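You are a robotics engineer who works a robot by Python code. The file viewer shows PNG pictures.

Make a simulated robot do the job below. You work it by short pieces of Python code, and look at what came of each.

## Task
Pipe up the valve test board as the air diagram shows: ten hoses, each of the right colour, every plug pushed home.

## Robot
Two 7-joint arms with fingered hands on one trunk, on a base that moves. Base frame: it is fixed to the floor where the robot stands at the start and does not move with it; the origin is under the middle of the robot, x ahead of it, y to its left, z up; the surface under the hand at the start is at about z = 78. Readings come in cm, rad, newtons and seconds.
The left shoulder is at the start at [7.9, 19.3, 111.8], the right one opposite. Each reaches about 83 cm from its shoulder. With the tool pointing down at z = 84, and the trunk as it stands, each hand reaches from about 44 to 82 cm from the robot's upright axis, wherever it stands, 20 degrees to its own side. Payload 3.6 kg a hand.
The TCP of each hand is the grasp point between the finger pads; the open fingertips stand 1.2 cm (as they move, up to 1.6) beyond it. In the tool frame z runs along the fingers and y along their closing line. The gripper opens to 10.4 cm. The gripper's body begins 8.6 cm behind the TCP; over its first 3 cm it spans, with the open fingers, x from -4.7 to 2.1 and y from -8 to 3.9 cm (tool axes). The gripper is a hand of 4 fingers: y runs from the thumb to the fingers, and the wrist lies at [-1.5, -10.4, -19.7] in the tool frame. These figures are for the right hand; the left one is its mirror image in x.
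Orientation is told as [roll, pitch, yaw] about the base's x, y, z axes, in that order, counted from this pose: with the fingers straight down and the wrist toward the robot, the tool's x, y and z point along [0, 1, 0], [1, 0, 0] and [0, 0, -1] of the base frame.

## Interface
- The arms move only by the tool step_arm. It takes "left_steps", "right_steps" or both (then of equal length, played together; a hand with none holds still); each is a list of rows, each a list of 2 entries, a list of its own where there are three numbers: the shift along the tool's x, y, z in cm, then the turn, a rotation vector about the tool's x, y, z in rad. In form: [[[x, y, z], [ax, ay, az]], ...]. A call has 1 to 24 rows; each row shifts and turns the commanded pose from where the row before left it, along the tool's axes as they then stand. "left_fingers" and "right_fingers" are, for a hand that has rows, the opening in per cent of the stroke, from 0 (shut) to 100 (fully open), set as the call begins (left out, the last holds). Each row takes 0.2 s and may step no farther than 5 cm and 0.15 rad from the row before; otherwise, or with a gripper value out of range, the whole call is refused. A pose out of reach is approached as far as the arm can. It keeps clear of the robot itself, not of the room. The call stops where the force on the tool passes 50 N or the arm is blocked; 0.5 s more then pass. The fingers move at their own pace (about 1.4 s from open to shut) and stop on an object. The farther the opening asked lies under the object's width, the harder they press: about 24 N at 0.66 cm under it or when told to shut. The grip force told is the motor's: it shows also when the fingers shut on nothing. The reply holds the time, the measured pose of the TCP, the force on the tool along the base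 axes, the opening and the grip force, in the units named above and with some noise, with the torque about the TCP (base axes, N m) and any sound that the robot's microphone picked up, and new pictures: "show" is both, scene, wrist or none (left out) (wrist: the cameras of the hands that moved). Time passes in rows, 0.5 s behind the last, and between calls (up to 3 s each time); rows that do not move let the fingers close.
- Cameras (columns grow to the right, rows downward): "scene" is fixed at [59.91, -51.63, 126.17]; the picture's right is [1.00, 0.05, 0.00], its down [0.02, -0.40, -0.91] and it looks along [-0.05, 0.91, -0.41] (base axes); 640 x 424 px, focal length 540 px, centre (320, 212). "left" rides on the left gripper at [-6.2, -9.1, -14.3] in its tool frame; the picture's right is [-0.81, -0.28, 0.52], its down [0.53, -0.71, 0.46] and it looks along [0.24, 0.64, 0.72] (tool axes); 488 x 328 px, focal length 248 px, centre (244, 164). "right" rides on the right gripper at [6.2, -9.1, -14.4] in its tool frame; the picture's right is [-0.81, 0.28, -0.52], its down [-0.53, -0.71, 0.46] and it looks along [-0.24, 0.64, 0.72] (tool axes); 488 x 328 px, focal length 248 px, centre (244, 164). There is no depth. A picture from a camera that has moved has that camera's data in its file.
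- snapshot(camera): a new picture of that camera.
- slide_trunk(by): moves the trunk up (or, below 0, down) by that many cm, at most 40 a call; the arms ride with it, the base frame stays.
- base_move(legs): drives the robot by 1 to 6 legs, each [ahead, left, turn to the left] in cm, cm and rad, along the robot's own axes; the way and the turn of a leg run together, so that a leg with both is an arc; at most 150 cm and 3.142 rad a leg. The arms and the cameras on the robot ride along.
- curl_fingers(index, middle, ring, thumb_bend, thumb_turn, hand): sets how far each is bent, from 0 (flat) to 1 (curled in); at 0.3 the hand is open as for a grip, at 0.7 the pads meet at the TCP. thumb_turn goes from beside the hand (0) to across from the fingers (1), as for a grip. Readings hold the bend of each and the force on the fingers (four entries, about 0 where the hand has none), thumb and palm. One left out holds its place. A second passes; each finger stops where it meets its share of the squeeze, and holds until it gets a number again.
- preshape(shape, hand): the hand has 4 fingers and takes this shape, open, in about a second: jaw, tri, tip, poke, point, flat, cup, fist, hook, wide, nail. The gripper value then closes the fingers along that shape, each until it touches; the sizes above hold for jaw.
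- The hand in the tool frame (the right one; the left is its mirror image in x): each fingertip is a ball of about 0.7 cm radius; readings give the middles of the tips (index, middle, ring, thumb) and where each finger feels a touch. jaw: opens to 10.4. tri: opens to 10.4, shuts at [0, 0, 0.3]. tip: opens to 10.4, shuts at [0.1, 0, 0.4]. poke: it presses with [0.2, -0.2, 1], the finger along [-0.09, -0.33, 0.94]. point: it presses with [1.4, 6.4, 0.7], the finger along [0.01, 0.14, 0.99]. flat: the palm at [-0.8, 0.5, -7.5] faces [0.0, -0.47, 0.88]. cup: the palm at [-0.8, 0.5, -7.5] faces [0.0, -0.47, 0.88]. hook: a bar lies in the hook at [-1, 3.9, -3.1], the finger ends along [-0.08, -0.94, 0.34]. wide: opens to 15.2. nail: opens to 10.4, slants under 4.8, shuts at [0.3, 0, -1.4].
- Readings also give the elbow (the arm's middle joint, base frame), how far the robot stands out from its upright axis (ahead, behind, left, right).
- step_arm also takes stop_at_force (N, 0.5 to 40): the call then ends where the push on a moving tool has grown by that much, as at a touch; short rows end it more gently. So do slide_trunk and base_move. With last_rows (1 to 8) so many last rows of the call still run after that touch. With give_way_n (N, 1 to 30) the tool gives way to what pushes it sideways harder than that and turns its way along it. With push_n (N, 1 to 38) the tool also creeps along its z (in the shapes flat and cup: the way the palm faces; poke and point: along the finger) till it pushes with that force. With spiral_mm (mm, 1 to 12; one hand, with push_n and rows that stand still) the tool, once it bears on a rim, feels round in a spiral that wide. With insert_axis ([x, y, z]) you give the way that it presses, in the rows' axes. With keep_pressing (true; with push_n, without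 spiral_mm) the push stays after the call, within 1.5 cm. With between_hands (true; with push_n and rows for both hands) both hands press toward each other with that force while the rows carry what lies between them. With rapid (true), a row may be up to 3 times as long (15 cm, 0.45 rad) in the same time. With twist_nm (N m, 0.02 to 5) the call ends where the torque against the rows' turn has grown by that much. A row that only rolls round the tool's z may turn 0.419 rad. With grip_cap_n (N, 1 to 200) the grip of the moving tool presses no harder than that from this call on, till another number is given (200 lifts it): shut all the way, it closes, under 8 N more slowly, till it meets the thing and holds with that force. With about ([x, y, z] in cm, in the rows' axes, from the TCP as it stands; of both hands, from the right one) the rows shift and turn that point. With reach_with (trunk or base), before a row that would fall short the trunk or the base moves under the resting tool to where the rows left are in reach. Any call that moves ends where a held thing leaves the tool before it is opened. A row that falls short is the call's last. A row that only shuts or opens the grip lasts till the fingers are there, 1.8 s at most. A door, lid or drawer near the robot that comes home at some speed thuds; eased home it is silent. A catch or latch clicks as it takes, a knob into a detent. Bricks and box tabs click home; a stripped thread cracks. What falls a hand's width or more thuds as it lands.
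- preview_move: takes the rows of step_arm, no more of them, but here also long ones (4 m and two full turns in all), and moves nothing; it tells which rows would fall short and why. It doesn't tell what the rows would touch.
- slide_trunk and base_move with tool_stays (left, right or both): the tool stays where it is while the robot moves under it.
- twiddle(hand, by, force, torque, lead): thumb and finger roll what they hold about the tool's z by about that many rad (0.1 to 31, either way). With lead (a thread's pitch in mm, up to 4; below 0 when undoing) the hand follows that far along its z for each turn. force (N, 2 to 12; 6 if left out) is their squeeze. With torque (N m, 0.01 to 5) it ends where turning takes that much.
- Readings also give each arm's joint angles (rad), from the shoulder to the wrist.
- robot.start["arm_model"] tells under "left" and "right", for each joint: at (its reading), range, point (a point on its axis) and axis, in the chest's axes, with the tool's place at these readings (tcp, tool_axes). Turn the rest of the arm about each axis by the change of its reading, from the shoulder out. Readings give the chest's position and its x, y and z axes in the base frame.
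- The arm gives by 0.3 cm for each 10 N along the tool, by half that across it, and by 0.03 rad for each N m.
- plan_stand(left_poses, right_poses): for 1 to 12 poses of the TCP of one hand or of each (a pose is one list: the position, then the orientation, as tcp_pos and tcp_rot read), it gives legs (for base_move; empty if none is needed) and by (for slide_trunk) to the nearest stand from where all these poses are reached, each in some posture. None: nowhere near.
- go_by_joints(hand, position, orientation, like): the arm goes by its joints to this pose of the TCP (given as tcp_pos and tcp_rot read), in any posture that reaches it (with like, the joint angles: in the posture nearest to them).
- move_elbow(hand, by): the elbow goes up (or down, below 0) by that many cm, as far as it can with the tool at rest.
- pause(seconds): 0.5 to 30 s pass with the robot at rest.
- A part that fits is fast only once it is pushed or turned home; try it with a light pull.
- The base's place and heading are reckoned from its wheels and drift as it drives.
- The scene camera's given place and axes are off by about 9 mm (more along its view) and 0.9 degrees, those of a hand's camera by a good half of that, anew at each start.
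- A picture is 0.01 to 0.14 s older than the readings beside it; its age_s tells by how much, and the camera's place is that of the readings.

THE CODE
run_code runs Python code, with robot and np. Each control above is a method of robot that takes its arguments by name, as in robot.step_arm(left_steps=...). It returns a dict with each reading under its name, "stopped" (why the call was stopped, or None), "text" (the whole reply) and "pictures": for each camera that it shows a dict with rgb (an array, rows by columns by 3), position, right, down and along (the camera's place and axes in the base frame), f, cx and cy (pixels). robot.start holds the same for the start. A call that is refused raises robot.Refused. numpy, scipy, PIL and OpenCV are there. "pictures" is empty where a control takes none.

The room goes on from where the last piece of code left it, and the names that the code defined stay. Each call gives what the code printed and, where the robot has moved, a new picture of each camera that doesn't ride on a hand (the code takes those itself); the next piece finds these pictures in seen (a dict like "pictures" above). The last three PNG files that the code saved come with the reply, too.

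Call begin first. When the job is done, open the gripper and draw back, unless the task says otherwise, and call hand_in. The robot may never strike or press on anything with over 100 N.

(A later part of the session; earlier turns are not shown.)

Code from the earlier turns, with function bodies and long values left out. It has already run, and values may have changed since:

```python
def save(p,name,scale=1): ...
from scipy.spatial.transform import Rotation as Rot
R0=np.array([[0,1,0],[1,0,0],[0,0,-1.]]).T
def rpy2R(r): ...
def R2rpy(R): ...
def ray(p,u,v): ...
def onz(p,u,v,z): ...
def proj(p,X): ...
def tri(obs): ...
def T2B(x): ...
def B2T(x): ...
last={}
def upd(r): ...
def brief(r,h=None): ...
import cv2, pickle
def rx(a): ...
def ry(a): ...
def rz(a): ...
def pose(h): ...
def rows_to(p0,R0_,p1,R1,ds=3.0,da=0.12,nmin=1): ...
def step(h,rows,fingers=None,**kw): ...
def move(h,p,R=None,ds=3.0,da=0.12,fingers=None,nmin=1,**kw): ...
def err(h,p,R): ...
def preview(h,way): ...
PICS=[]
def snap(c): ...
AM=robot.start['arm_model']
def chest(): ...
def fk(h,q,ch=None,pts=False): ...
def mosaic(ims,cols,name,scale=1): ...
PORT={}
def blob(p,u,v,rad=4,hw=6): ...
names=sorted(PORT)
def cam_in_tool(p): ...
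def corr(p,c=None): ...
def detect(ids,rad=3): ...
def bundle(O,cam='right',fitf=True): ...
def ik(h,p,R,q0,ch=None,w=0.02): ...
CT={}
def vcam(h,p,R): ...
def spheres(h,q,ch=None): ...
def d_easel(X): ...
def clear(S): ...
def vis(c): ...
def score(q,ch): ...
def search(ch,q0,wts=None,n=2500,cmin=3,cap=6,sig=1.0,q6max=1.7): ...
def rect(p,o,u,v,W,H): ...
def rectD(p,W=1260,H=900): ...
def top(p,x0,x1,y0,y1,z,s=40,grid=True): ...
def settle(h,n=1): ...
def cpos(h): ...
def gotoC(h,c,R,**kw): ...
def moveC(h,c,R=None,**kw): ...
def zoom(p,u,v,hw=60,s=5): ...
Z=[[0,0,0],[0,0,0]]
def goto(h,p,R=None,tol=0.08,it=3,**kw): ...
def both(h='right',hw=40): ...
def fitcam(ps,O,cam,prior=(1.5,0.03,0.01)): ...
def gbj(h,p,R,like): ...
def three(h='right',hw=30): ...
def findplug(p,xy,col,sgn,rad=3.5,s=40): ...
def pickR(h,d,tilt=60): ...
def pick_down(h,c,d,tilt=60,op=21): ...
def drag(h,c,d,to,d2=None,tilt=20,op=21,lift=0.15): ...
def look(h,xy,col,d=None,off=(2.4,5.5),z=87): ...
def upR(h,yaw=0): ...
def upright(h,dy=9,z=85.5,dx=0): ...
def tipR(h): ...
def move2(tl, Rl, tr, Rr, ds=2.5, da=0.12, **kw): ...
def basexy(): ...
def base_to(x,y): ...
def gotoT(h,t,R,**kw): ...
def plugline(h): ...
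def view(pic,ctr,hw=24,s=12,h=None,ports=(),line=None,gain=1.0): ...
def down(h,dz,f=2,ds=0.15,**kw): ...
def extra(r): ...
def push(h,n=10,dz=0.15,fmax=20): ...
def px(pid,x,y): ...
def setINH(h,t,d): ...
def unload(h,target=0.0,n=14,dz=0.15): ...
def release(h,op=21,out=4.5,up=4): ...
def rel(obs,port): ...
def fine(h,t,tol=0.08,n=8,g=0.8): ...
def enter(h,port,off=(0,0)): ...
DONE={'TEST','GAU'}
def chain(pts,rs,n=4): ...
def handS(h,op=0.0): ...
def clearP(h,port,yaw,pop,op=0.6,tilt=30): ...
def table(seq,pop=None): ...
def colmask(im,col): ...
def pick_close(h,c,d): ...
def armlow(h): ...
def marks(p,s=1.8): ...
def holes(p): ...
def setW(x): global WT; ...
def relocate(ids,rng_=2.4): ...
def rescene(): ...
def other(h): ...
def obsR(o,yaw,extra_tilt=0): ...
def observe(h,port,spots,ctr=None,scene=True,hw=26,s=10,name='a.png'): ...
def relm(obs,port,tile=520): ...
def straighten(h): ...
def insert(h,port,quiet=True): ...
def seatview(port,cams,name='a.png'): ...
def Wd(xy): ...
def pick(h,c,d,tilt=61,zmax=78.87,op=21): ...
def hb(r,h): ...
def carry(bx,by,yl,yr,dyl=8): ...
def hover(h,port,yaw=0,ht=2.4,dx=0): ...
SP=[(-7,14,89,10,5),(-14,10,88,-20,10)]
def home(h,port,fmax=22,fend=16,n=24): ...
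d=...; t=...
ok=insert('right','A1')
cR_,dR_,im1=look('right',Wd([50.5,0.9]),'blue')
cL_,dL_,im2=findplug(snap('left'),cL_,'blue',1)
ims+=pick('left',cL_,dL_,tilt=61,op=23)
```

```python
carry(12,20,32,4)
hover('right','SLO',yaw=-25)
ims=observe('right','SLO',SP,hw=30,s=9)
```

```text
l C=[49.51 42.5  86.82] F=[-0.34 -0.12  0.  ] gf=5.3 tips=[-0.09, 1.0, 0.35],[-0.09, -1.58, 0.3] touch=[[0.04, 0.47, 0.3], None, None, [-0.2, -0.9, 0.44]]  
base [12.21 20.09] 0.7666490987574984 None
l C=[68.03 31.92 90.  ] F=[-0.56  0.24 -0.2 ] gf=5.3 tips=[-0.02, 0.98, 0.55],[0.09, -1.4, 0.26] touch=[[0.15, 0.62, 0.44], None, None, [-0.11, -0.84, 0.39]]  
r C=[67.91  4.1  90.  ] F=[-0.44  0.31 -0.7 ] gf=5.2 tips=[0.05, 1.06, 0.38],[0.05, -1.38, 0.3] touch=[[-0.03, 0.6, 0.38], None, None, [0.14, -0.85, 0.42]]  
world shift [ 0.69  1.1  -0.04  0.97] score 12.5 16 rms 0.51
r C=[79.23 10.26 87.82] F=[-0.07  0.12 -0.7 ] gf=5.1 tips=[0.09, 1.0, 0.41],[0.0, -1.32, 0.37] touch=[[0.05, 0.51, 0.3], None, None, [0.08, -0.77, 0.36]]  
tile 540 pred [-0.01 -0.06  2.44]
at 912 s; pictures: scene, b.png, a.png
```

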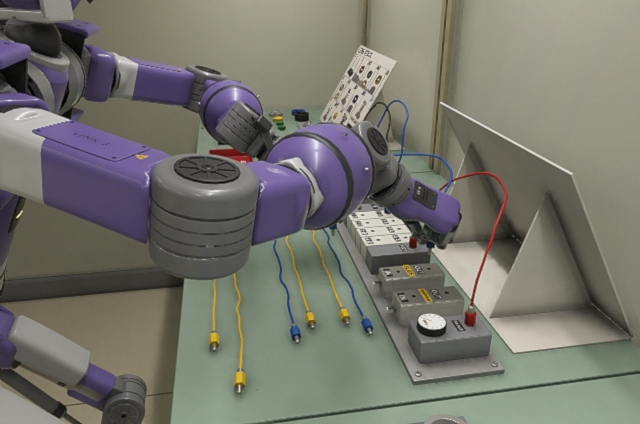

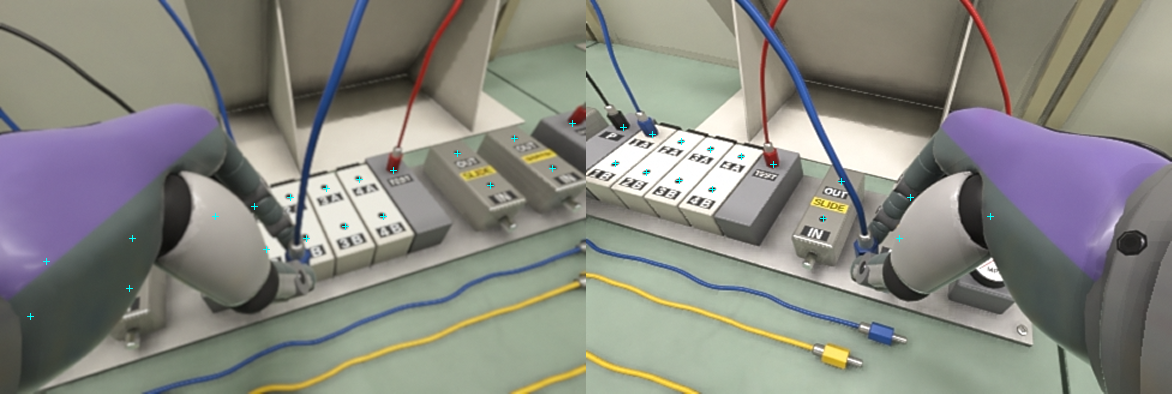

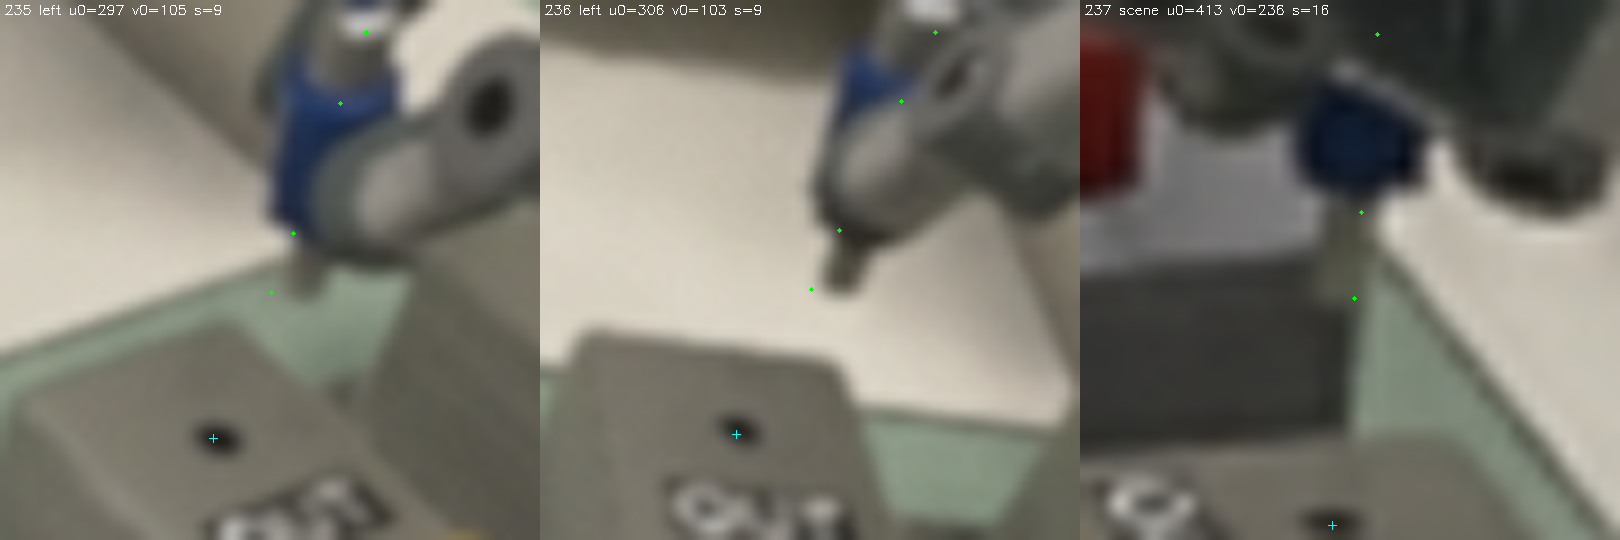

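```python
t,d=relm({235:((217,440),(304,282),(366,8)),236:((739,430),(843,278),(938,-5)),237:((1331,523),(1342,285),(1364,100))},'SLO',540)
setINH('right',t,d)
ok=insert('right','SLO');print(ok)
if ok:
    release('right',out=3.5,up=3);seatview('SLO',('left','scene'),'b.png')
    r=moveC('right',[67,cpos('right')[1]-2,88.5],ds=1.5,stop_at_force=5)
    r=moveC('right',[62,-6,91],rx(30)@R0)
    R100=upR('left',100)
    print(preview('left',[([66,30,92],upR('left',50)),([70,30,90],R100),(PORT['A2']+[0,0,5],R100),(PORT['A2']+[0,0,1.3],R100)]).split('\n')[0])
    q,e=ik('left',PORT['A2']+[0,0,1.5],R100,np.array(last['left_joint angles']));print(q,e,fk('left',q,None,True)[2][[3,5]])
```

```text
tip-port [-0.21 -0.28  2.94] [array([ 0.1, -0.1]), array([-0.1,  0.2]), array([ 0.1, -0.1])] dir [-0.07 -0.09 -0.99]
INH right (array([-1.34, -0.08,  2.46]), array([-0.57, -0.02,  0.82]))
fine 2 [-0.01  0.06  0.07]
fine 2 [ 0.01 -0.03  0.01]
r C=[79.33 10.45 84.68] F=[ 0.79 -1.42 -0.9 ] gf=5.7 tips=[0.18, 1.03, 0.4],[0.0, -1.42, 0.29] touch=[[0.14, 0.44, 0.33], None, None, [0.16, -0.76, 0.44]] stopped in row 7 (right hand): the force on the tool changed by as muc 
tip [ 0.05  0.1  -0.4 ]
-0.44:1 -0.47:3 -0.52:7 -0.87:4 -0.88:7 -0.89:10 -0.91:9 -0.95:12 -0.98:12 -1.16:14 -1.38:12['heard: snap'] -1.41:14 -1.43:15 -1.54:17
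end [ 0.06 -0.06 -1.54] [-0.16 -0.68 17.3 ] [25.7, 0.0, 0.0, 0.1, 26.3, 0.0] [[0.05, 0.55, 0.34], None, None, [0.04, -0.77, 0.25]]
unloaded [79.13 10.29 83.57] [-0.44  0.31 -2.6 ] 15.3 []
unloaded [79.27 10.34 83.84] [ 0.01  1.33 -4.8 ] 24.0 []
True
r C=[77.74  7.26 86.62] F=[0.36 0.22 0.7 ] gf=0.0 tips=[-0.01, 1.75, 0.31],[0.03, -1.91, 0.34] touch=None  
every row is in reach
[ 1.82  0.04 -1.41  0.95  0.52 -1.87  2.71] 5.613292150614694e-05 [[ 49.69  38.12 103.24]
 [ 70.01  17.67 100.68]]
at 948 s; pictures: scene, b.png
```

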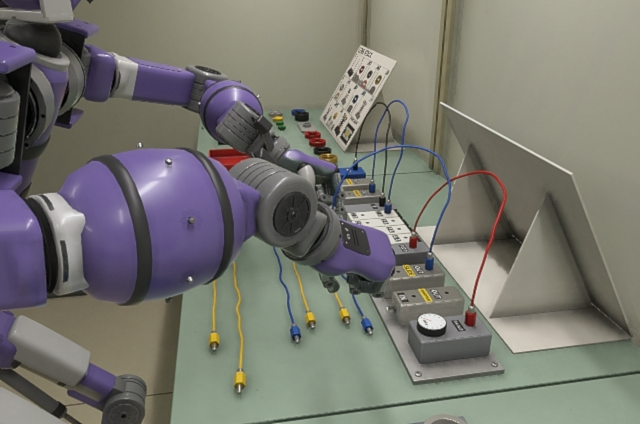

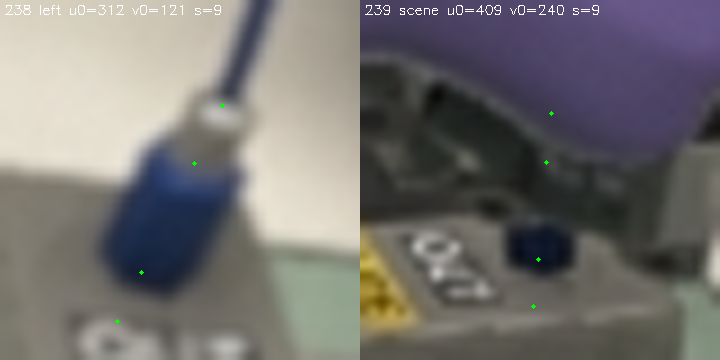

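```python
def allS(h,q=None,op=0.0):
    q=last[h+'_joint angles'] if q is None else q
    p,R,P=fk(h,q,None,True);S=handS(h,op)
    A=np.c_[S[:,:3]@R.T+p,S[:,3]]
    return A,np.vstack([np.c_[np.linspace(P[3],P[5],6),[7,6,6,6.5,6.5,5.5]],np.c_[np.linspace(P[1],P[3],5)[1:],[7]*4]])
def segclear(a,b,S):
    d=b-a;t=np.clip((S[:,:3]-a)@d/(d@d),0,1);return (np.linalg.norm(S[:,:3]-(a+t[:,None]*d),axis=1)-S[:,3]).min()
def find_obs(h,port,az,n=900,xmax=74.5,seed=0,tipX=None):
    o=other(h);sg=1 if o=='right' else -1;rg_=np.array(AM[o]['range']);rn=np.random.default_rng(seed)
    CT[o]=cam_in_tool(corr([p for p in PICS if p['cam']==o][-1]))
    Hh,Ha=allS(h);HA=np.vstack([Hh,Ha]);tip=plugline(h)[0] if tipX is None else tipX;P_=PORT[port]
    PL=np.array([np.r_[PORT[n]+[0,0,z],r_] for n in DONE for z,r_ in((.6,.75),(1.5,.75),(2.6,.4))])
    q0=np.array(last[o+'_joint angles'])
    def sc(q,v=False):
        p,R=fk(o,q);A,B=allS(o,q,.6);S=np.vstack([A,B]);c=vcam(o,p,R);cp=c['position']
        cl=(np.linalg.norm(S[:,None,:3]-HA[None,:,:3],axis=2)-S[:,None,3]-HA[None,:,3]).min()
        floor=np.where(S[:,0]+S[:,3]>68,84.5,np.where(S[:,0]+S[:,3]>37,81.5,60));fl=(S[:,2]-S[:,3]-floor).min();fx=xmax-(S[:,0]+S[:,3]).max()
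        pen=max(0,2.5-cl)*3+max(0,-fl)*3+max(0,-fx)*3
        for X in (tip+[0,0,.3],P_):
            pen+=10*max(0,0.45-segclear(cp,X,np.vstack([HA,PL])))
            z=(X-cp)@c['along']
            if z<3: pen+=50+3-z;continue
            u,w=proj(c,X);uu=u if o=='right' else 488-u
            pen+=0.1*(max(0,35-uu)+max(0,uu-195)+max(0,45-w)+max(0,w-290))
        dv=cp-tip;a=np.degrees(np.arctan2(-dv[0],-sg*dv[1]));el=np.degrees(np.arcsin(dv[2]/np.linalg.norm(dv)))
        pen+=20*np.sum(np.clip(rg_[:,0]+.2-q,0,None)+np.clip(q-rg_[:,1]+.2,0,None))+10*max(0,.5-q[3])+10*max(0,q[3]-2.25)
        s=-pen-0.15*np.linalg.norm(dv)-0.08*abs(a-az)-0.1*max(0,el-36)-0.1*max(0,18-el)-0.35*np.linalg.norm(q-q0)
        if v: print('obs',round(s,1),'pen',round(pen,2),'dist',np.linalg.norm(dv).round(1),'az',round(a),'el',round(el),'tcp',p,'rpy',np.degrees(R2rpy(R)).round(),'cl',round(cl,1))
        return s,pen
    q=q0.copy();b=sc(q)[0]
    for it in range(n):
        qq=q+rn.normal(size=7)*[.08,.1,.15,.12,.25,.2,.25]*rn.choice([1,.4,.15]);s=sc(qq)[0]
        if s>b:b,q=s,qq
    pen=sc(q,True)[1];p,R=fk(o,q);return p,R,q,pen
r=moveC('left',[66,30,92],upR('left',50),ds=2,da=.1)
r=moveC('left',[69,30,90],upR('left',97),ds=2,da=.1);hb(r,'left');brief(r,'left')
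hover('left','A2',yaw=-97,dx=-2.0,ht=2.0)
OP=[find_obs('left','A2',az) for az in (60,25)]
s=snap('scene');save({'rgb':s['rgb'][90:350,280:540]},'a.png',3)
```

```text
l C=[68.36 29.88 90.45] F=[-0.32 -0.03  0.5 ] gf=5.6 tips=[-0.09, 0.88, 0.45],[0.0, -1.45, 0.3] touch=[[0.06, 0.36, 0.29], None, None, [-0.13, -0.88, 0.48]]  ['left hand out of reach, approached as far as the arm can: row 8 (row 8: joint 6, 7 at its end (1 is at the shoulder); short by 0.3 cm and 0.087 rad)']
t=951.3 stopped=None
 left: T=[68.19 29.89 90.76] rot=[-0.51  0.    1.75] F=[-0.32 -0.03  0.5 ] w=0.84 gf=5.6 q=[ 2.08  0.36 -1.68  1.8   0.92 -2.02  3.  ]
l C=[76.81 29.82 87.55] F=[-0.26 -0.25 -0.5 ] gf=5.8 tips=[-0.13, 1.02, 0.33],[-0.02, -1.4, 0.31] touch=[[-0.05, 0.45, 0.45], None, None, [-0.13, -0.8, 0.37]]  
obs -5.9 pen 0.0 dist 29.6 az 48 el 31 tcp [61.04 20.62 84.22] rpy [53. 24. -1.] cl 3.8
obs -3.5 pen 0.0 dist 18.4 az 25 el 25 tcp [64.68 30.91 87.41] rpy [-138.   76.  126.] cl 3.1
at 957 s; pictures: scene, a.png
```

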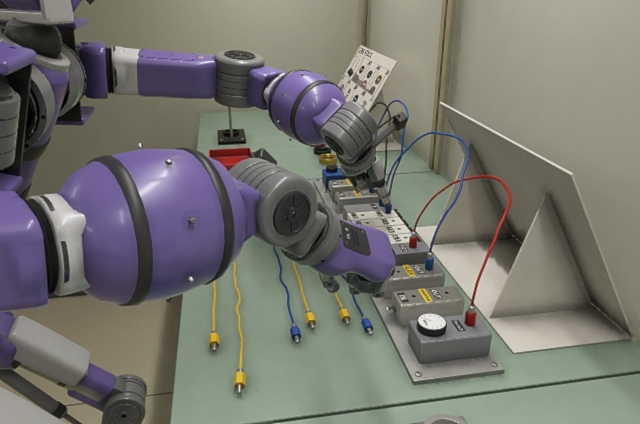

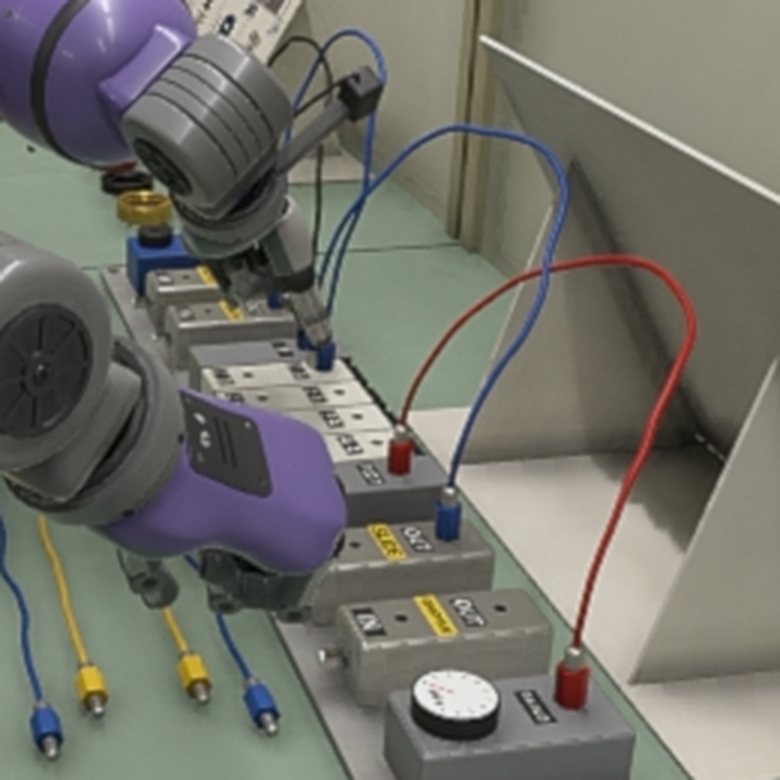

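```python
def pathcheck(o,p1,R1,n=10):
    h=other(o);HA=np.vstack(allS(h));p0,R_=pose(o);q=np.array(last[o+'_joint angles']);rv=Rot.from_matrix(R_.T@R1).as_rotvec();m=99;zl=999;em=0
    for t in np.linspace(0,1,n+1)[1:]:
        q,e=ik(o,p0+(p1-p0)*t,R_@Rot.from_rotvec(rv*t).as_matrix(),q);S=np.vstack(allS(o,q,.6));em=max(em,e)
        m=min(m,(np.linalg.norm(S[:,None,:3]-HA[None,:,:3],axis=2)-S[:,None,3]-HA[None,:,3]).min())
        floor=np.where(S[:,0]+S[:,3]>68.5,83.5,np.where(S[:,0]+S[:,3]>37,79.5,60));zl=min(zl,(S[:,2]-S[:,3]-floor).min())
    return m,zl,em
def observe2(h,port,poses,hw=30,s=9,name='a.png'):
    o=other(h);P_=PORT[port];ims=[];ctr=(plugline(h)[0]+P_)/2+[0,0,1.7];fr=[n for n in names if n not in DONE]
    for p,R in poses:
        c=pathcheck(o,np.asarray(p,float),R);print('path',np.round(c,1))
        if c[0]<2 or c[1]<0.5: print('skipped');continue
        r=move(o,p,R,ds=2,stop_at_force=6);r=settle(o,2)
        ims.append(view(snap(o),ctr,hw,s,h=h,ports=fr))
    ims.append(view(snap('scene'),ctr,18,15,h=h,ports=fr))
    ims=[cv2.copyMakeBorder(i[:540,:540],0,max(0,540-i.shape[0]),0,max(0,540-i.shape[1]),cv2.BORDER_CONSTANT) for i in ims]
    mosaic(ims,len(ims),name);print('pred',plugline(h)[0]-P_)
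observe2('left','A2',[([62,12,86],rx(35)@R0),OP[0][:2]])
```

```text
path [8.6 5.3 0. ]
path [3.8 2.3 0. ]
pred [-1.99  0.03  2.07]
at 970 s; pictures: scene, a.png
```

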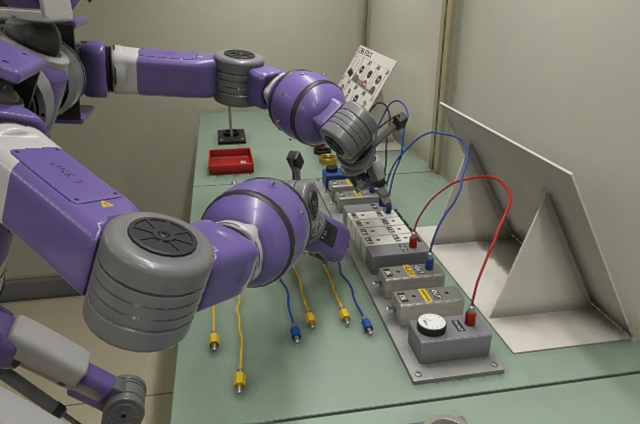

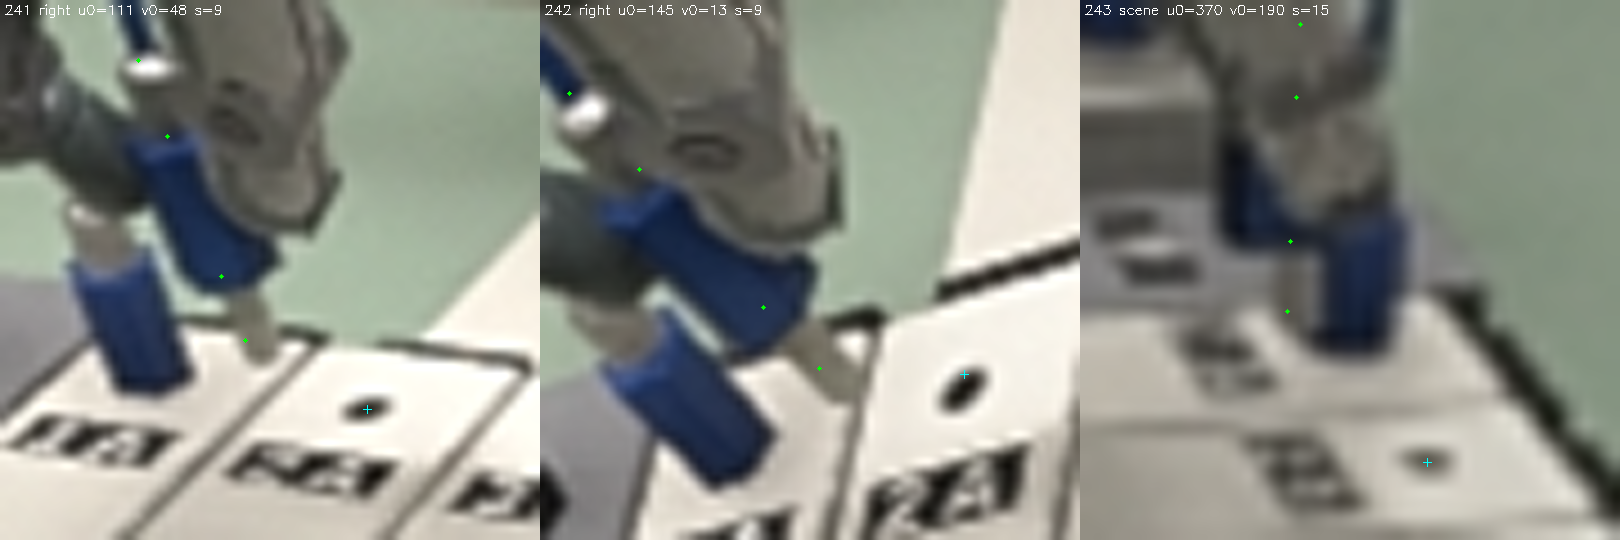

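```python
t,d=relm({241:((366,409),(261,349),(146,57)),242:((963,389),(838,385),(578,103)),243:((1427,463),(1298,315),(1281,200))},'A2',540)
setINH('left',t,d)
r=gotoT('left',PORT['A2']+[-1.0,0,1.4],straighten('left'),tol=.2,it=1)
r=gotoT('left',PORT['A2']+[0,0,0.9],None or pose('left')[1],tol=.12,it=2);r=settle('left',2);hb(r,'left');print(r['left_finger forces'],last['left_joint angles'])
observe2('left','A2',[OP[0][:2]])
```

```text
tip-port [-1.93 -0.16  2.2 ] [array([-0.1, -0.5]), array([-0.3, -0.4]), array([-0.2,  0.5])] dir [ 0.2   0.16 -0.97]
INH left (array([ 1.23, -0.15,  3.03]), array([0.28, 0.13, 0.95]))
l C=[79.25 30.35 86.43] F=[ 0.09  0.39 -0.1 ] gf=5.7 tips=[-0.09, 0.86, 0.4],[-0.08, -1.41, 0.29] touch=[[0.0, 0.43, 0.41], None, None, [0.02, -0.8, 0.43]]  
[5.5, 0.0, 0.0, 0.1, 5.6, 0.0] [2.019, 0.103, -1.581, 0.897, 1.009, -1.759, 2.581]
path [9.5 2.3 0. ]
pred [-0.05 -0.05  0.91]
at 975 s; pictures: scene, a.png
```

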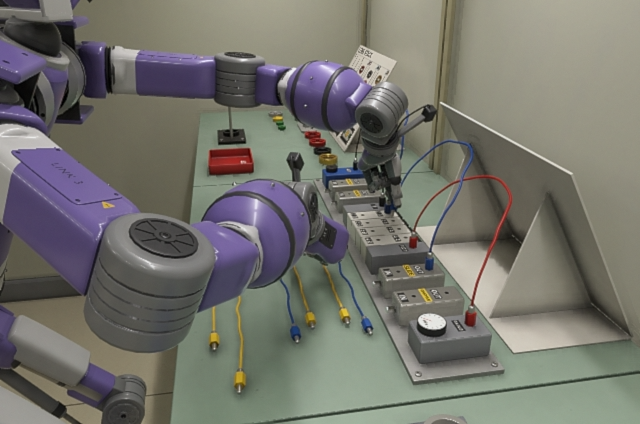

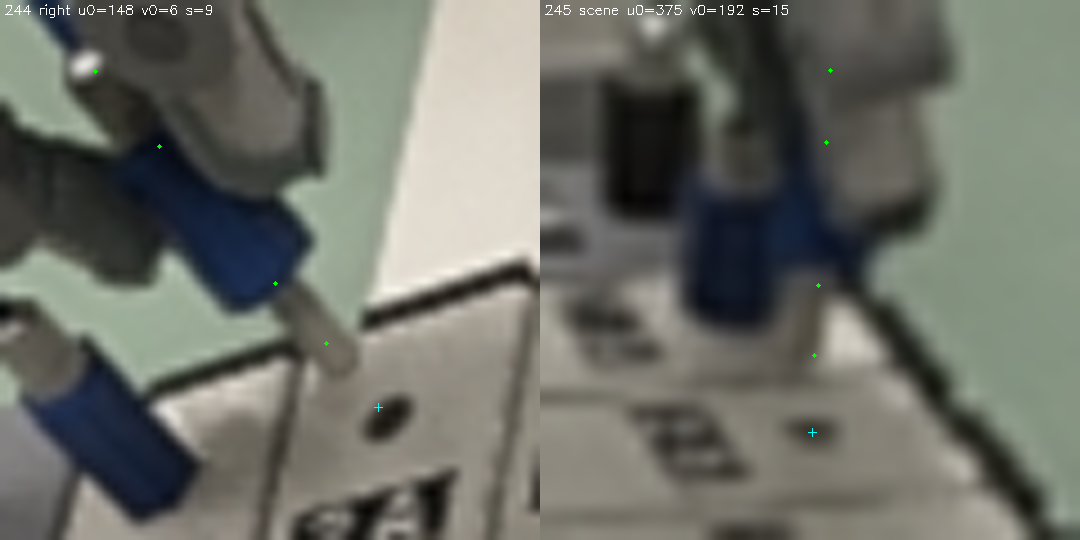

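```python
t,d=relm({244:((387,418),(338,358),(80,55)),245:((812,433),(794,358),(815,235))},'A2',540)
setINH('left',t,d)
r=gotoT('left',PORT['A2']+[0,0,0.9],straighten('left'),tol=.12,it=2);r=settle('left',2);hb(r,'left');print(r['left_finger forces'],last['left_joint angles'],np.degrees(R2rpy(pose('left')[1])))
observe2('left','A2',[OP[0][:2],([62,14,86],rx(35)@R0)])
```

```text
tip-port [-0.39 -0.33  1.29] [array([0.2, 0.3]), array([ 0.1, -0.2])] dir [-0.14 -0.12 -0.98]
INH left (array([ 1.6 , -0.42,  2.79]), array([0.43, 0.04, 0.9 ]))
l C=[79.33 30.4  86.48] F=[ 0.68 -0.58 -1.1 ] gf=4.8 tips=[-0.09, 0.86, 0.4],[-0.07, -1.4, 0.26] touch=[[-0.1, 0.45, 0.42], None, None, [-0.16, -0.9, 0.41]]  
[5.7, 0.0, 0.0, 0.0, 5.5, 0.0] [2.04, 0.112, -1.698, 1.035, 0.93, -1.766, 2.756] [-25.44   2.41  96.91]
path [6.3 2.3 0. ]
path [6.7 2.6 0. ]
pred [0.04 0.03 0.95]
at 982 s; pictures: scene, a.png
```

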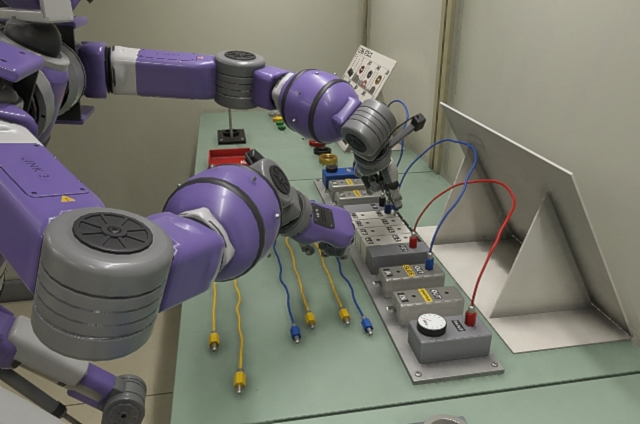

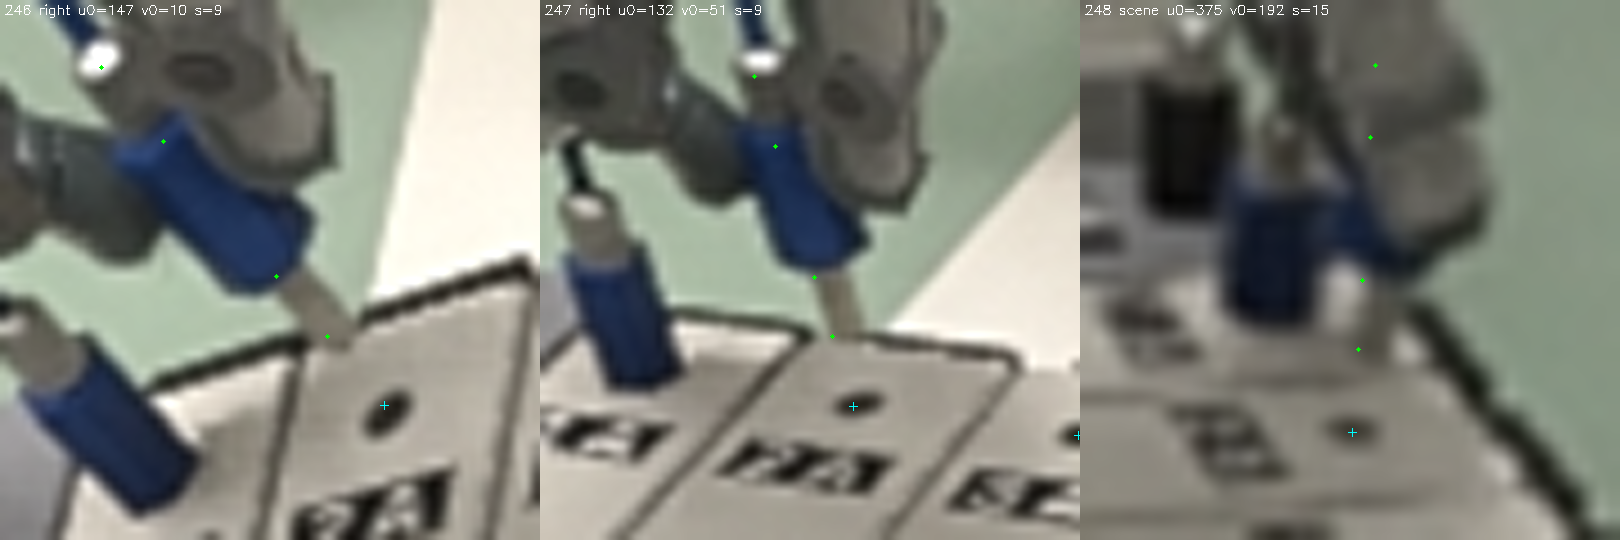

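```python
t,d=relm({246:((387,414),(335,330),(92,50)),247:((858,404),(846,325),(757,50)),248:((1352,432),(1375,348),(1381,260))},'A2',540)
setINH('left',t,d)
def insert(h,port,straight=True):
    if straight: r=gotoT(h,PORT[port]+[0,0,0.9],straighten(h),tol=.15,it=1)
    dep=enter(h,port)
    if dep>-0.15:
        print('NOT IN',dep);return False
    r=step(h,[Z]*2,0,grip_cap_n=200)
    ok=home(h,port)
    if ok:
        unload(h,0);unload(h,-3.5)
        if tipR(h)[2]-PORT[port][2]>-0.9: print('CAME BACK UP');return False
        DONE.add(port)
    return ok
ok=insert('left','A2',False);print(ok)
seatview('A2',('right','scene'),'b.png')
```

```text
tip-port [ 0.24 -0.03  1.2 ] [array([-0.1, -0.1]), array([0.1, 0.1]), array([ 0., -0.])] dir [-0.02 -0.05 -1.  ]
INH left (array([ 1.41, -0.52,  2.84]), array([ 0.46, -0.  ,  0.89]))
fine 3 [ 0.01 -0.02  0.01]
fine 3 [ 0.07 -0.06 -0.15]
l C=[79.07 30.46 85.04] F=[-0.48 -0.71  0.6 ] gf=7.3 tips=[-0.09, 0.86, 0.4],[-0.09, -1.39, 0.26] touch=[[-0.11, 0.39, 0.27], None, None, [-0.14, -0.89, 0.37]] stopped in row 7 (left hand): the force on the tool changed by as much 
tip [-0.02  0.01 -0.45]
-0.31:2 -0.34:4 -0.47:7 -0.72:10 -0.67:11 -0.70:13 -0.73:16 -0.77:17 -1.05:17 -1.08:20 -0.97:22 -1.00:22 -1.12:24
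end [-0.03  0.05 -1.12] [-2.1  -1.04 24.5 ] [26.1, 0.0, 0.1, 0.0, 29.3, 0.0] [[-0.15, 0.31, 0.27], None, None, [-0.26, -0.94, 0.32]]
False
at 999 s; pictures: scene, b.png
```

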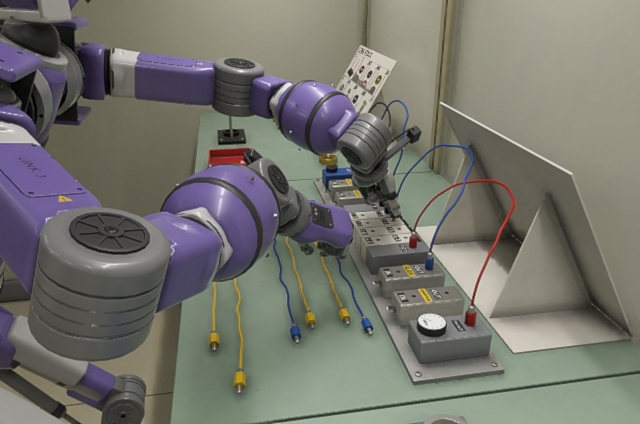

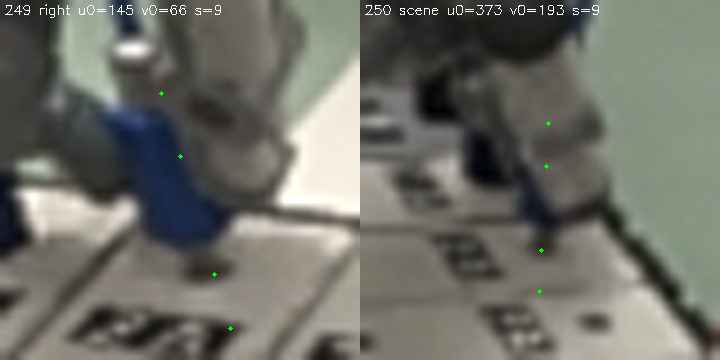

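```python
print(B2T(last['left_moment']))
unload('left',3);r=settle('left',3);hb(r,'left');print(B2T(r['left_moment']),tipR('left')-PORT['A2'])
observe2('left','A2',[([62,14,86],rx(35)@R0),OP[0][:2]])
```

```text
[-0.05 -0.06 -0.03]
unloaded [79.05 30.3  84.62] [-1.32 -1.23  3.4 ] 24.6 []
l C=[79.05 30.3  84.61] F=[-2.41 -1.89  2.8 ] gf=23.8 tips=[-0.18, 0.86, 0.43],[-0.31, -1.27, 0.3] touch=[[-0.24, 0.43, 0.29], None, None, [-0.14, -0.89, 0.26]]  
[-0.04 -0.03 -0.02] [-0.03 -0.14 -0.88]
path [7.4 5.3 0. ]
path [5.7 2.3 0. ]
pred [-0.04 -0.14 -0.88]
at 1009 s; pictures: scene, a.png
```

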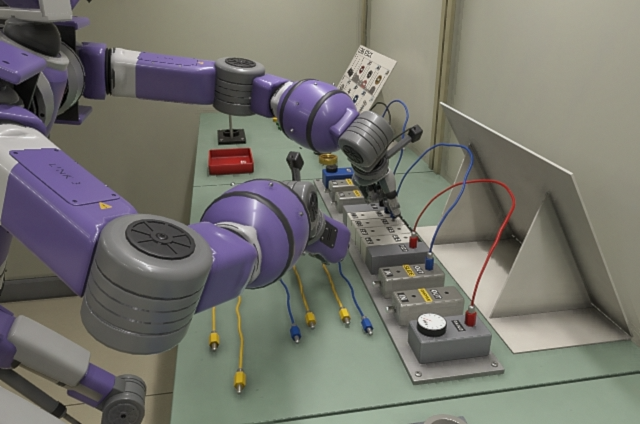

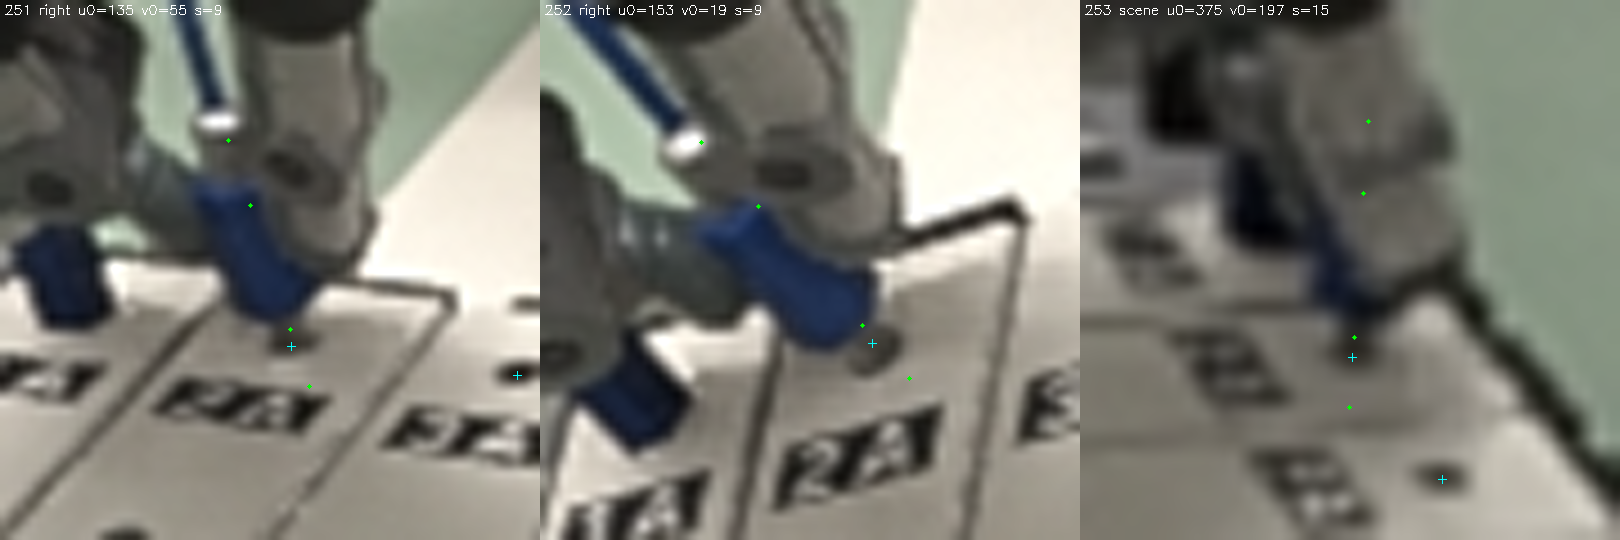

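```python
def nullside(h,n=8,thr=0.9):
    for k in range(n):
        r=settle(h,4);F=B2T(r[h+'_force'])
        if np.hypot(*F[:2])<thr: break
        p,R=pose(h);step(h,rows_to(p,R,p+np.r_[np.clip(F[:2]*0.04,-.12,.12),0],R))
    print('side',k,F,B2T(r[h+'_moment']),cpos(h))
nullside('left')
r=step('left',[Z]*3,0,grip_cap_n=3);hb(r,'left')
nullside('left')
r=step('left',[Z]*3,0,grip_cap_n=200);hb(r,'left')
ok=home('left','A2',fmax=24);print(ok)
seatview('A2',('right','scene'),'b.png')
```

```text
side 1 [-0.22 -0.05  3.1 ] [ 0.02  0.01 -0.04] [78.91 30.27 84.65]
l C=[78.92 30.28 84.66] F=[ 0.75 -0.28  2.7 ] gf=4.1 tips=[-0.14, 0.91, 0.41],[-0.19, -1.51, 0.33] touch=[[-0.1, 0.4, 0.33], None, None, [-0.2, -0.91, 0.33]]  
side 1 [ 0.25 -0.68  2.2 ] [-0.04 -0.03 -0.01] [78.87 30.25 84.66]
l C=[78.84 30.34 84.56] F=[0.63 0.05 1.7 ] gf=10.5 tips=[-0.14, 0.91, 0.41],[-0.27, -1.38, 0.29] touch=[[-0.11, 0.38, 0.4], None, None, [-0.14, -0.91, 0.22]]  
-1.12:2 -1.15:6 -1.09:9 -1.11:12 -1.14:14 -1.31:14 -1.34:17 -1.27:20 -1.46:21 -1.90:16['heard: snap']
end [-0.15 -0.23 -1.9 ] [-3.02 -1.44 16.3 ] [25.1, 0.1, 0.0, 0.1, 27.3, 0.0] [[-0.22, 0.4, 0.46], None, None, [-0.34, -0.83, 0.28]]
True
at 1024 s; pictures: scene, b.png
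```

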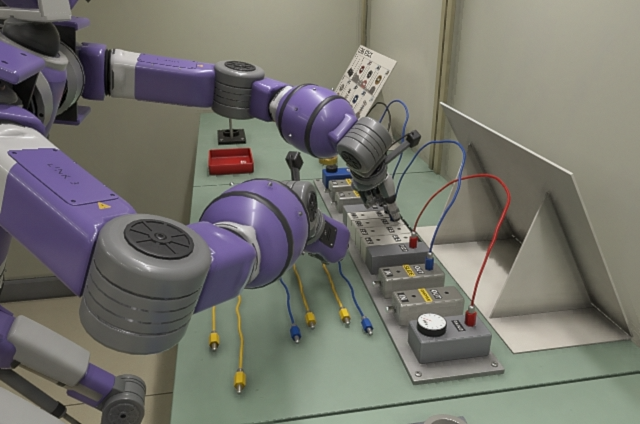

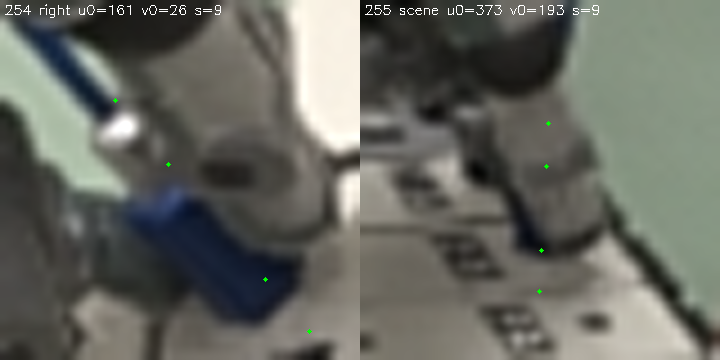

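```python
unload('left',0);unload('left',-3.5);print(tipR('left')-PORT['A2']);DONE.add('A2')
r=moveC('right',[60,4,90],rx(30)@R0)
release('left',op=17,out=5,up=3)
r=moveC('left',[68,30,90],ds=1.5,stop_at_force=5)
r=moveC('left',[64,42,93],rz(40)@rx(-20)@R0,fingers=23)
r=moveC('left',[60,52,93],R0)
r=moveC('right',[66,14,88],rx(25)@R0);r=settle('right',2)
p=snap('right');save(p,'a.png',2.5)
```

```text
unloaded [78.88 30.26 83.76] [-1.74 -3.39 -1.  ] 24.5 []
unloaded [78.87 30.23 83.78] [-1.17 -2.29 -4.8 ] 24.1 []
[-0.23 -0.21 -1.71]
l C=[73.76 29.93 87.07] F=[-0.43 -0.51  0.1 ] gf=0.0 tips=[-0.1, 1.64, 0.43],[0.02, -1.71, 0.29] touch=None
at 1044 s; pictures: scene, a.png
```

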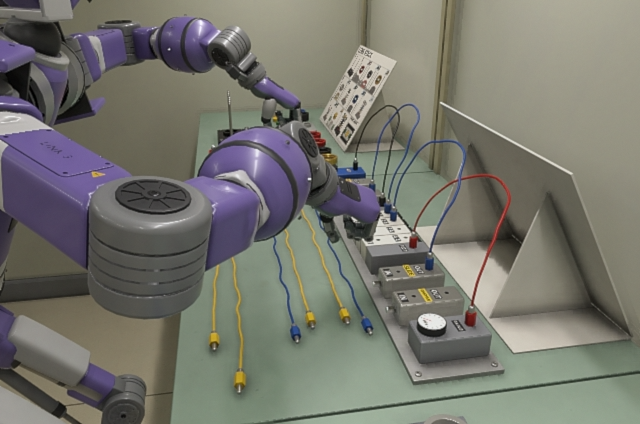

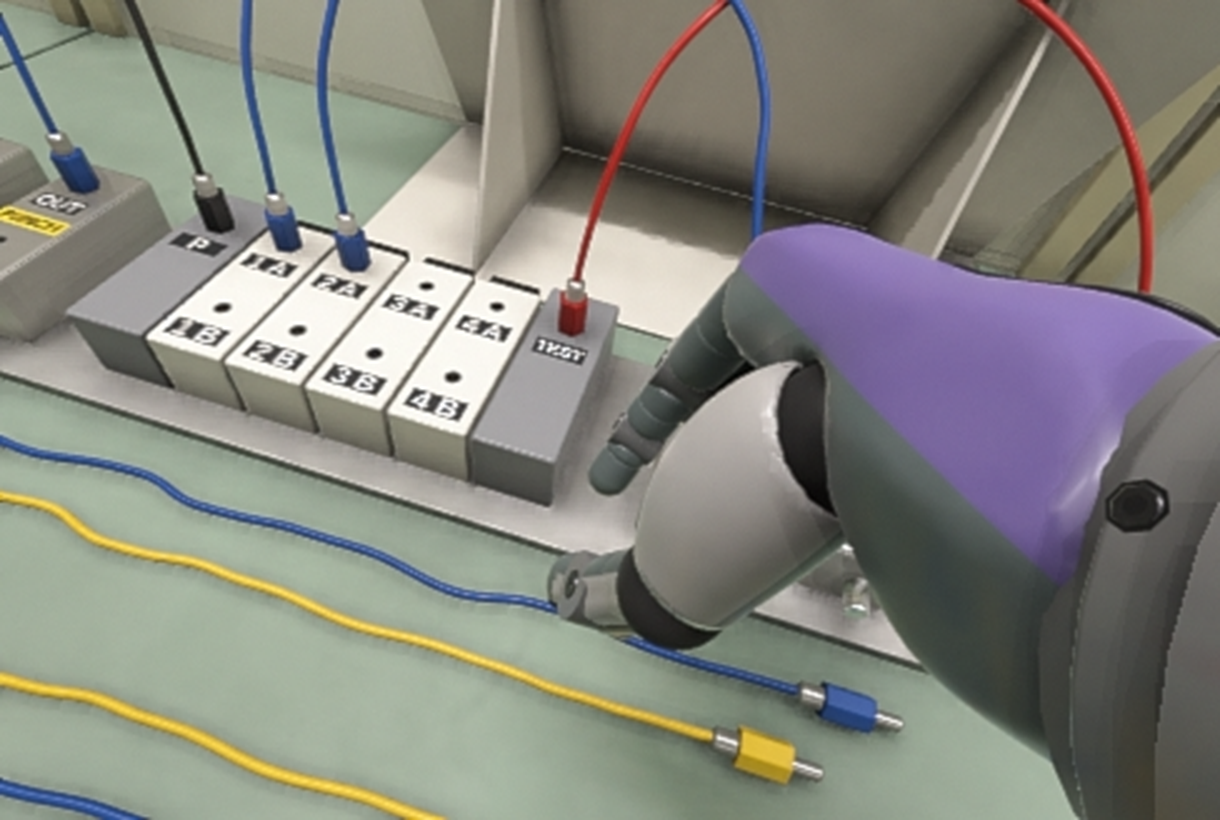

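```python
r=moveC('right',[60,2,92],R0)
base_to(3,27)
cR_,dR_,im1=look('right',Wd([55.2,1.4]),'blue')
drag('right',cR_,dR_,cR_+[-2.2,-1.5])
cR_,dR_,im1=look('right',cR_+[-2.2,-1.5],'blue')
cL_,dL_,im2=look('left',Wd([55.2,48.2]),'blue')
mosaic([im1,im2],2,'b.png',1.0)
```

```text
base [ 2.91 27.06] 0.48017020119208653 None
right blue [55.98  2.22] [ 0. -1.]
STOPPED stopped in row 12 (right hand): the force on the tool changed by as much as was asked; the commanded pose now lies on the row's line, as far along as the tool got
r C=[55.99  2.23 78.85] F=[-0.12 -0.07  0.7 ] gf=0.0 tips=[-0.01, 1.75, 0.31],[-0.04, -1.83, 0.3] touch=[[0.39, 2.0, 1.27], None, None, None] stopped in row 12 (right hand): the force on the tool changed by as mu 
r C=[55.99  2.22 79.02] F=[0.51 0.39 2.3 ] gf=4.9 tips=[0.09, 1.02, 0.47],[0.07, -1.37, 0.3] touch=[[0.22, 0.63, 0.68], None, None, [0.1, -0.83, 0.56]]  
r C=[53.77  0.84 79.12] F=[-0.03  0.32  0.9 ] gf=4.9 tips=[0.09, 1.02, 0.47],[0.04, -1.3, 0.28] touch=[[0.22, 0.59, 0.69], None, None, [0.09, -0.77, 0.65]]  
right blue [53.6   1.03] [ 0. -1.]
left blue [55.22 48.96] [-0.02  1.  ]
at 1070 s; pictures: scene, b.png
```

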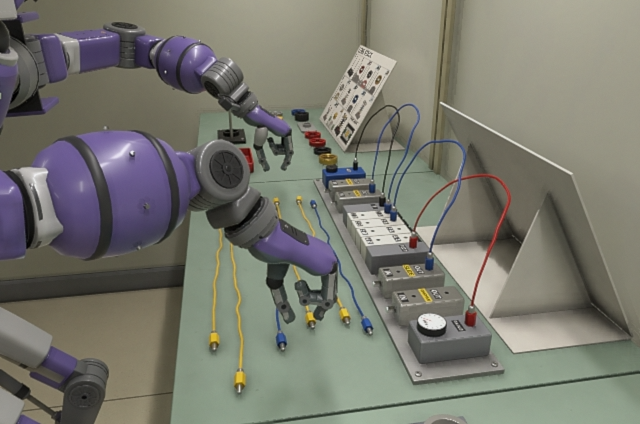

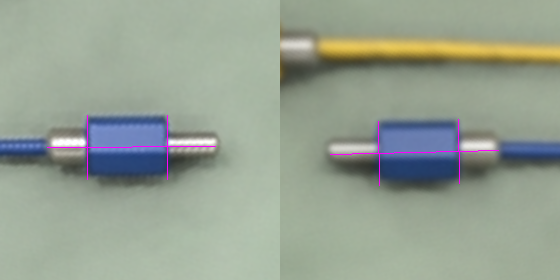

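```python
ims=pick('right',cR_,dR_)
upright('right',dy=6)
r=settle('left');cL_,dL_,im2=findplug(snap('left'),cL_,'blue',1);print(cL_,dL_)
ims+=[cv2.resize(im2,(400,400))]
ims+=pick('left',cL_,dL_,tilt=60,op=20)
mosaic(ims,3,'c.png',0.7)
carry(12,38,50,21)
hover('right','A3',yaw=-40)
ims=observe('right','A3',[(-9,15,89,5,5),(-15,10,88,-20,10)],hw=30,s=9)
```

```text
arm low 89.41592252004232 [1.993, 0.613, -2.007, 1.984, 0.414, -2.012, 1.072]
STOPPED stopped in row 11 (right hand): the force on the tool changed by as much as was asked; the commanded pose now lies on the row's line, as far along as the tool got
r C=[53.53  1.46 78.75] F=[-0.41 -0.42  1.4 ] gf=0.1 tips=[0.04, 1.86, 0.36],[-0.13, -1.92, 0.25] touch=[None, None, None, [0.44, -2.11, 1.08]] stopped in row 11 (right hand): the force on the tool changed by as mu 
target [53.6   1.43]
r C=[53.56  1.47 78.77] F=[0.29 0.34 1.9 ] gf=3.2 tips=[-0.03, 1.41, 0.38],[0.02, -1.24, 0.3] touch=[[0.08, 1.0, 0.7], None, None, [0.14, -0.65, 0.45]]  
r C=[53.51  1.4  79.52] F=[-0.27  0.58 -0.3 ] gf=3.1 tips=[-0.03, 1.41, 0.38],[-0.01, -1.27, 0.24] touch=[[0.08, 0.81, 0.35], None, None, [0.12, -0.83, 0.39]]  
r C=[53.51  1.39 79.53] F=[ 0.15 -0.24 -0.1 ] gf=5.7 tips=[0.06, 1.37, 0.37],[-0.06, -1.16, 0.3] touch=[[0.17, 0.79, 0.42], None, None, [0.09, -0.74, 0.4]]  
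r C=[53.53  7.43 85.6 ] F=[0.92 0.4  0.3 ] gf=5.4 tips=[0.12, 1.34, 0.24],[-0.11, -1.33, 0.32] touch=[[0.03, 0.84, 0.31], None, None, [0.09, -0.72, 0.46]]  
[55.23 49.75] [-0.02  1.  ]
arm low 89.94048476955307 [2.084, 0.408, -2.1, 1.826, 0.611, -1.941, 1.175]
STOPPED stopped in row 12 (left hand): the force on the tool changed by as much as was asked; the commanded pose now lies on the row's line, as far along as the tool got
l C=[55.18 49.28 78.65] F=[-0.34 -0.12  1.3 ] gf=0.2 tips=[0.01, 1.76, 0.35],[0.03, -1.88, 0.27] touch=[[-0.3, 1.85, 1.2], None, None, [-0.46, -1.93, 1.01]] stopped in row 12 (left hand): the force on the tool changed by as muc 
target [55.24 49.35]
l C=[55.23 49.27 78.69] F=[0.84 0.93 1.6 ] gf=6.9 tips=[-0.06, 1.24, 0.45],[0.03, -1.3, 0.31] touch=[[-0.11, 0.87, 0.59], None, None, [-0.08, -0.7, 0.4]]  
l C=[55.26 49.26 79.56] F=[ 0.65  0.56 -0.7 ] gf=3.0 tips=[-0.09, 1.18, 0.5],[-0.03, -1.4, 0.34] touch=[[-0.01, 0.68, 0.32], None, None, [-0.22, -0.85, 0.39]]  
l C=[55.27 49.25 79.57] F=[ 0.49 -0.12 -0.1 ] gf=5.4 tips=[-0.1, 1.25, 0.35],[-0.02, -1.32, 0.28] touch=[[0.05, 0.69, 0.39], None, None, [-0.21, -0.64, 0.5]]  
l C=[55.35 41.35 86.98] F=[ 0.44 -0.31 -0.2 ] gf=5.4 tips=[-0.02, 1.18, 0.57],[0.0, -1.25, 0.29] touch=[[-0.05, 0.79, 0.42], None, None, [-0.04, -0.61, 0.46]]  
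base [12.31 38.37] 0.7666490987574984 None
l C=[67.85 49.71 90.34] F=[-1.05  0.77 -1.  ] gf=4.9 tips=[-0.08, 1.18, 0.46],[-0.11, -1.17, 0.3] touch=[[0.06, 0.8, 0.37], None, None, [-0.08, -0.62, 0.45]]  
r C=[67.74 21.15 90.22] F=[ 0.48  0.71 -0.5 ] gf=5.1 tips=[0.12, 1.16, 0.28],[0.02, -1.11, 0.3] touch=[[0.06, 0.84, 0.3], None, None, [0.08, -0.62, 0.42]]  
world shift [ 0.75  1.8  -0.02  1.18] score 11.8 13 rms 0.4
r C=[79.11 26.57 87.8 ] F=[-0.56  0.24 -0.5 ] gf=5.4 tips=[0.13, 1.31, 0.33],[-0.14, -1.2, 0.22] touch=[[0.04, 0.82, 0.35], None, None, [-0.04, -0.71, 0.31]]  
tile 540 pred [ 0.1  -0.    2.35]
at 1124 s; pictures: scene, c.png, b.png, a.png
```

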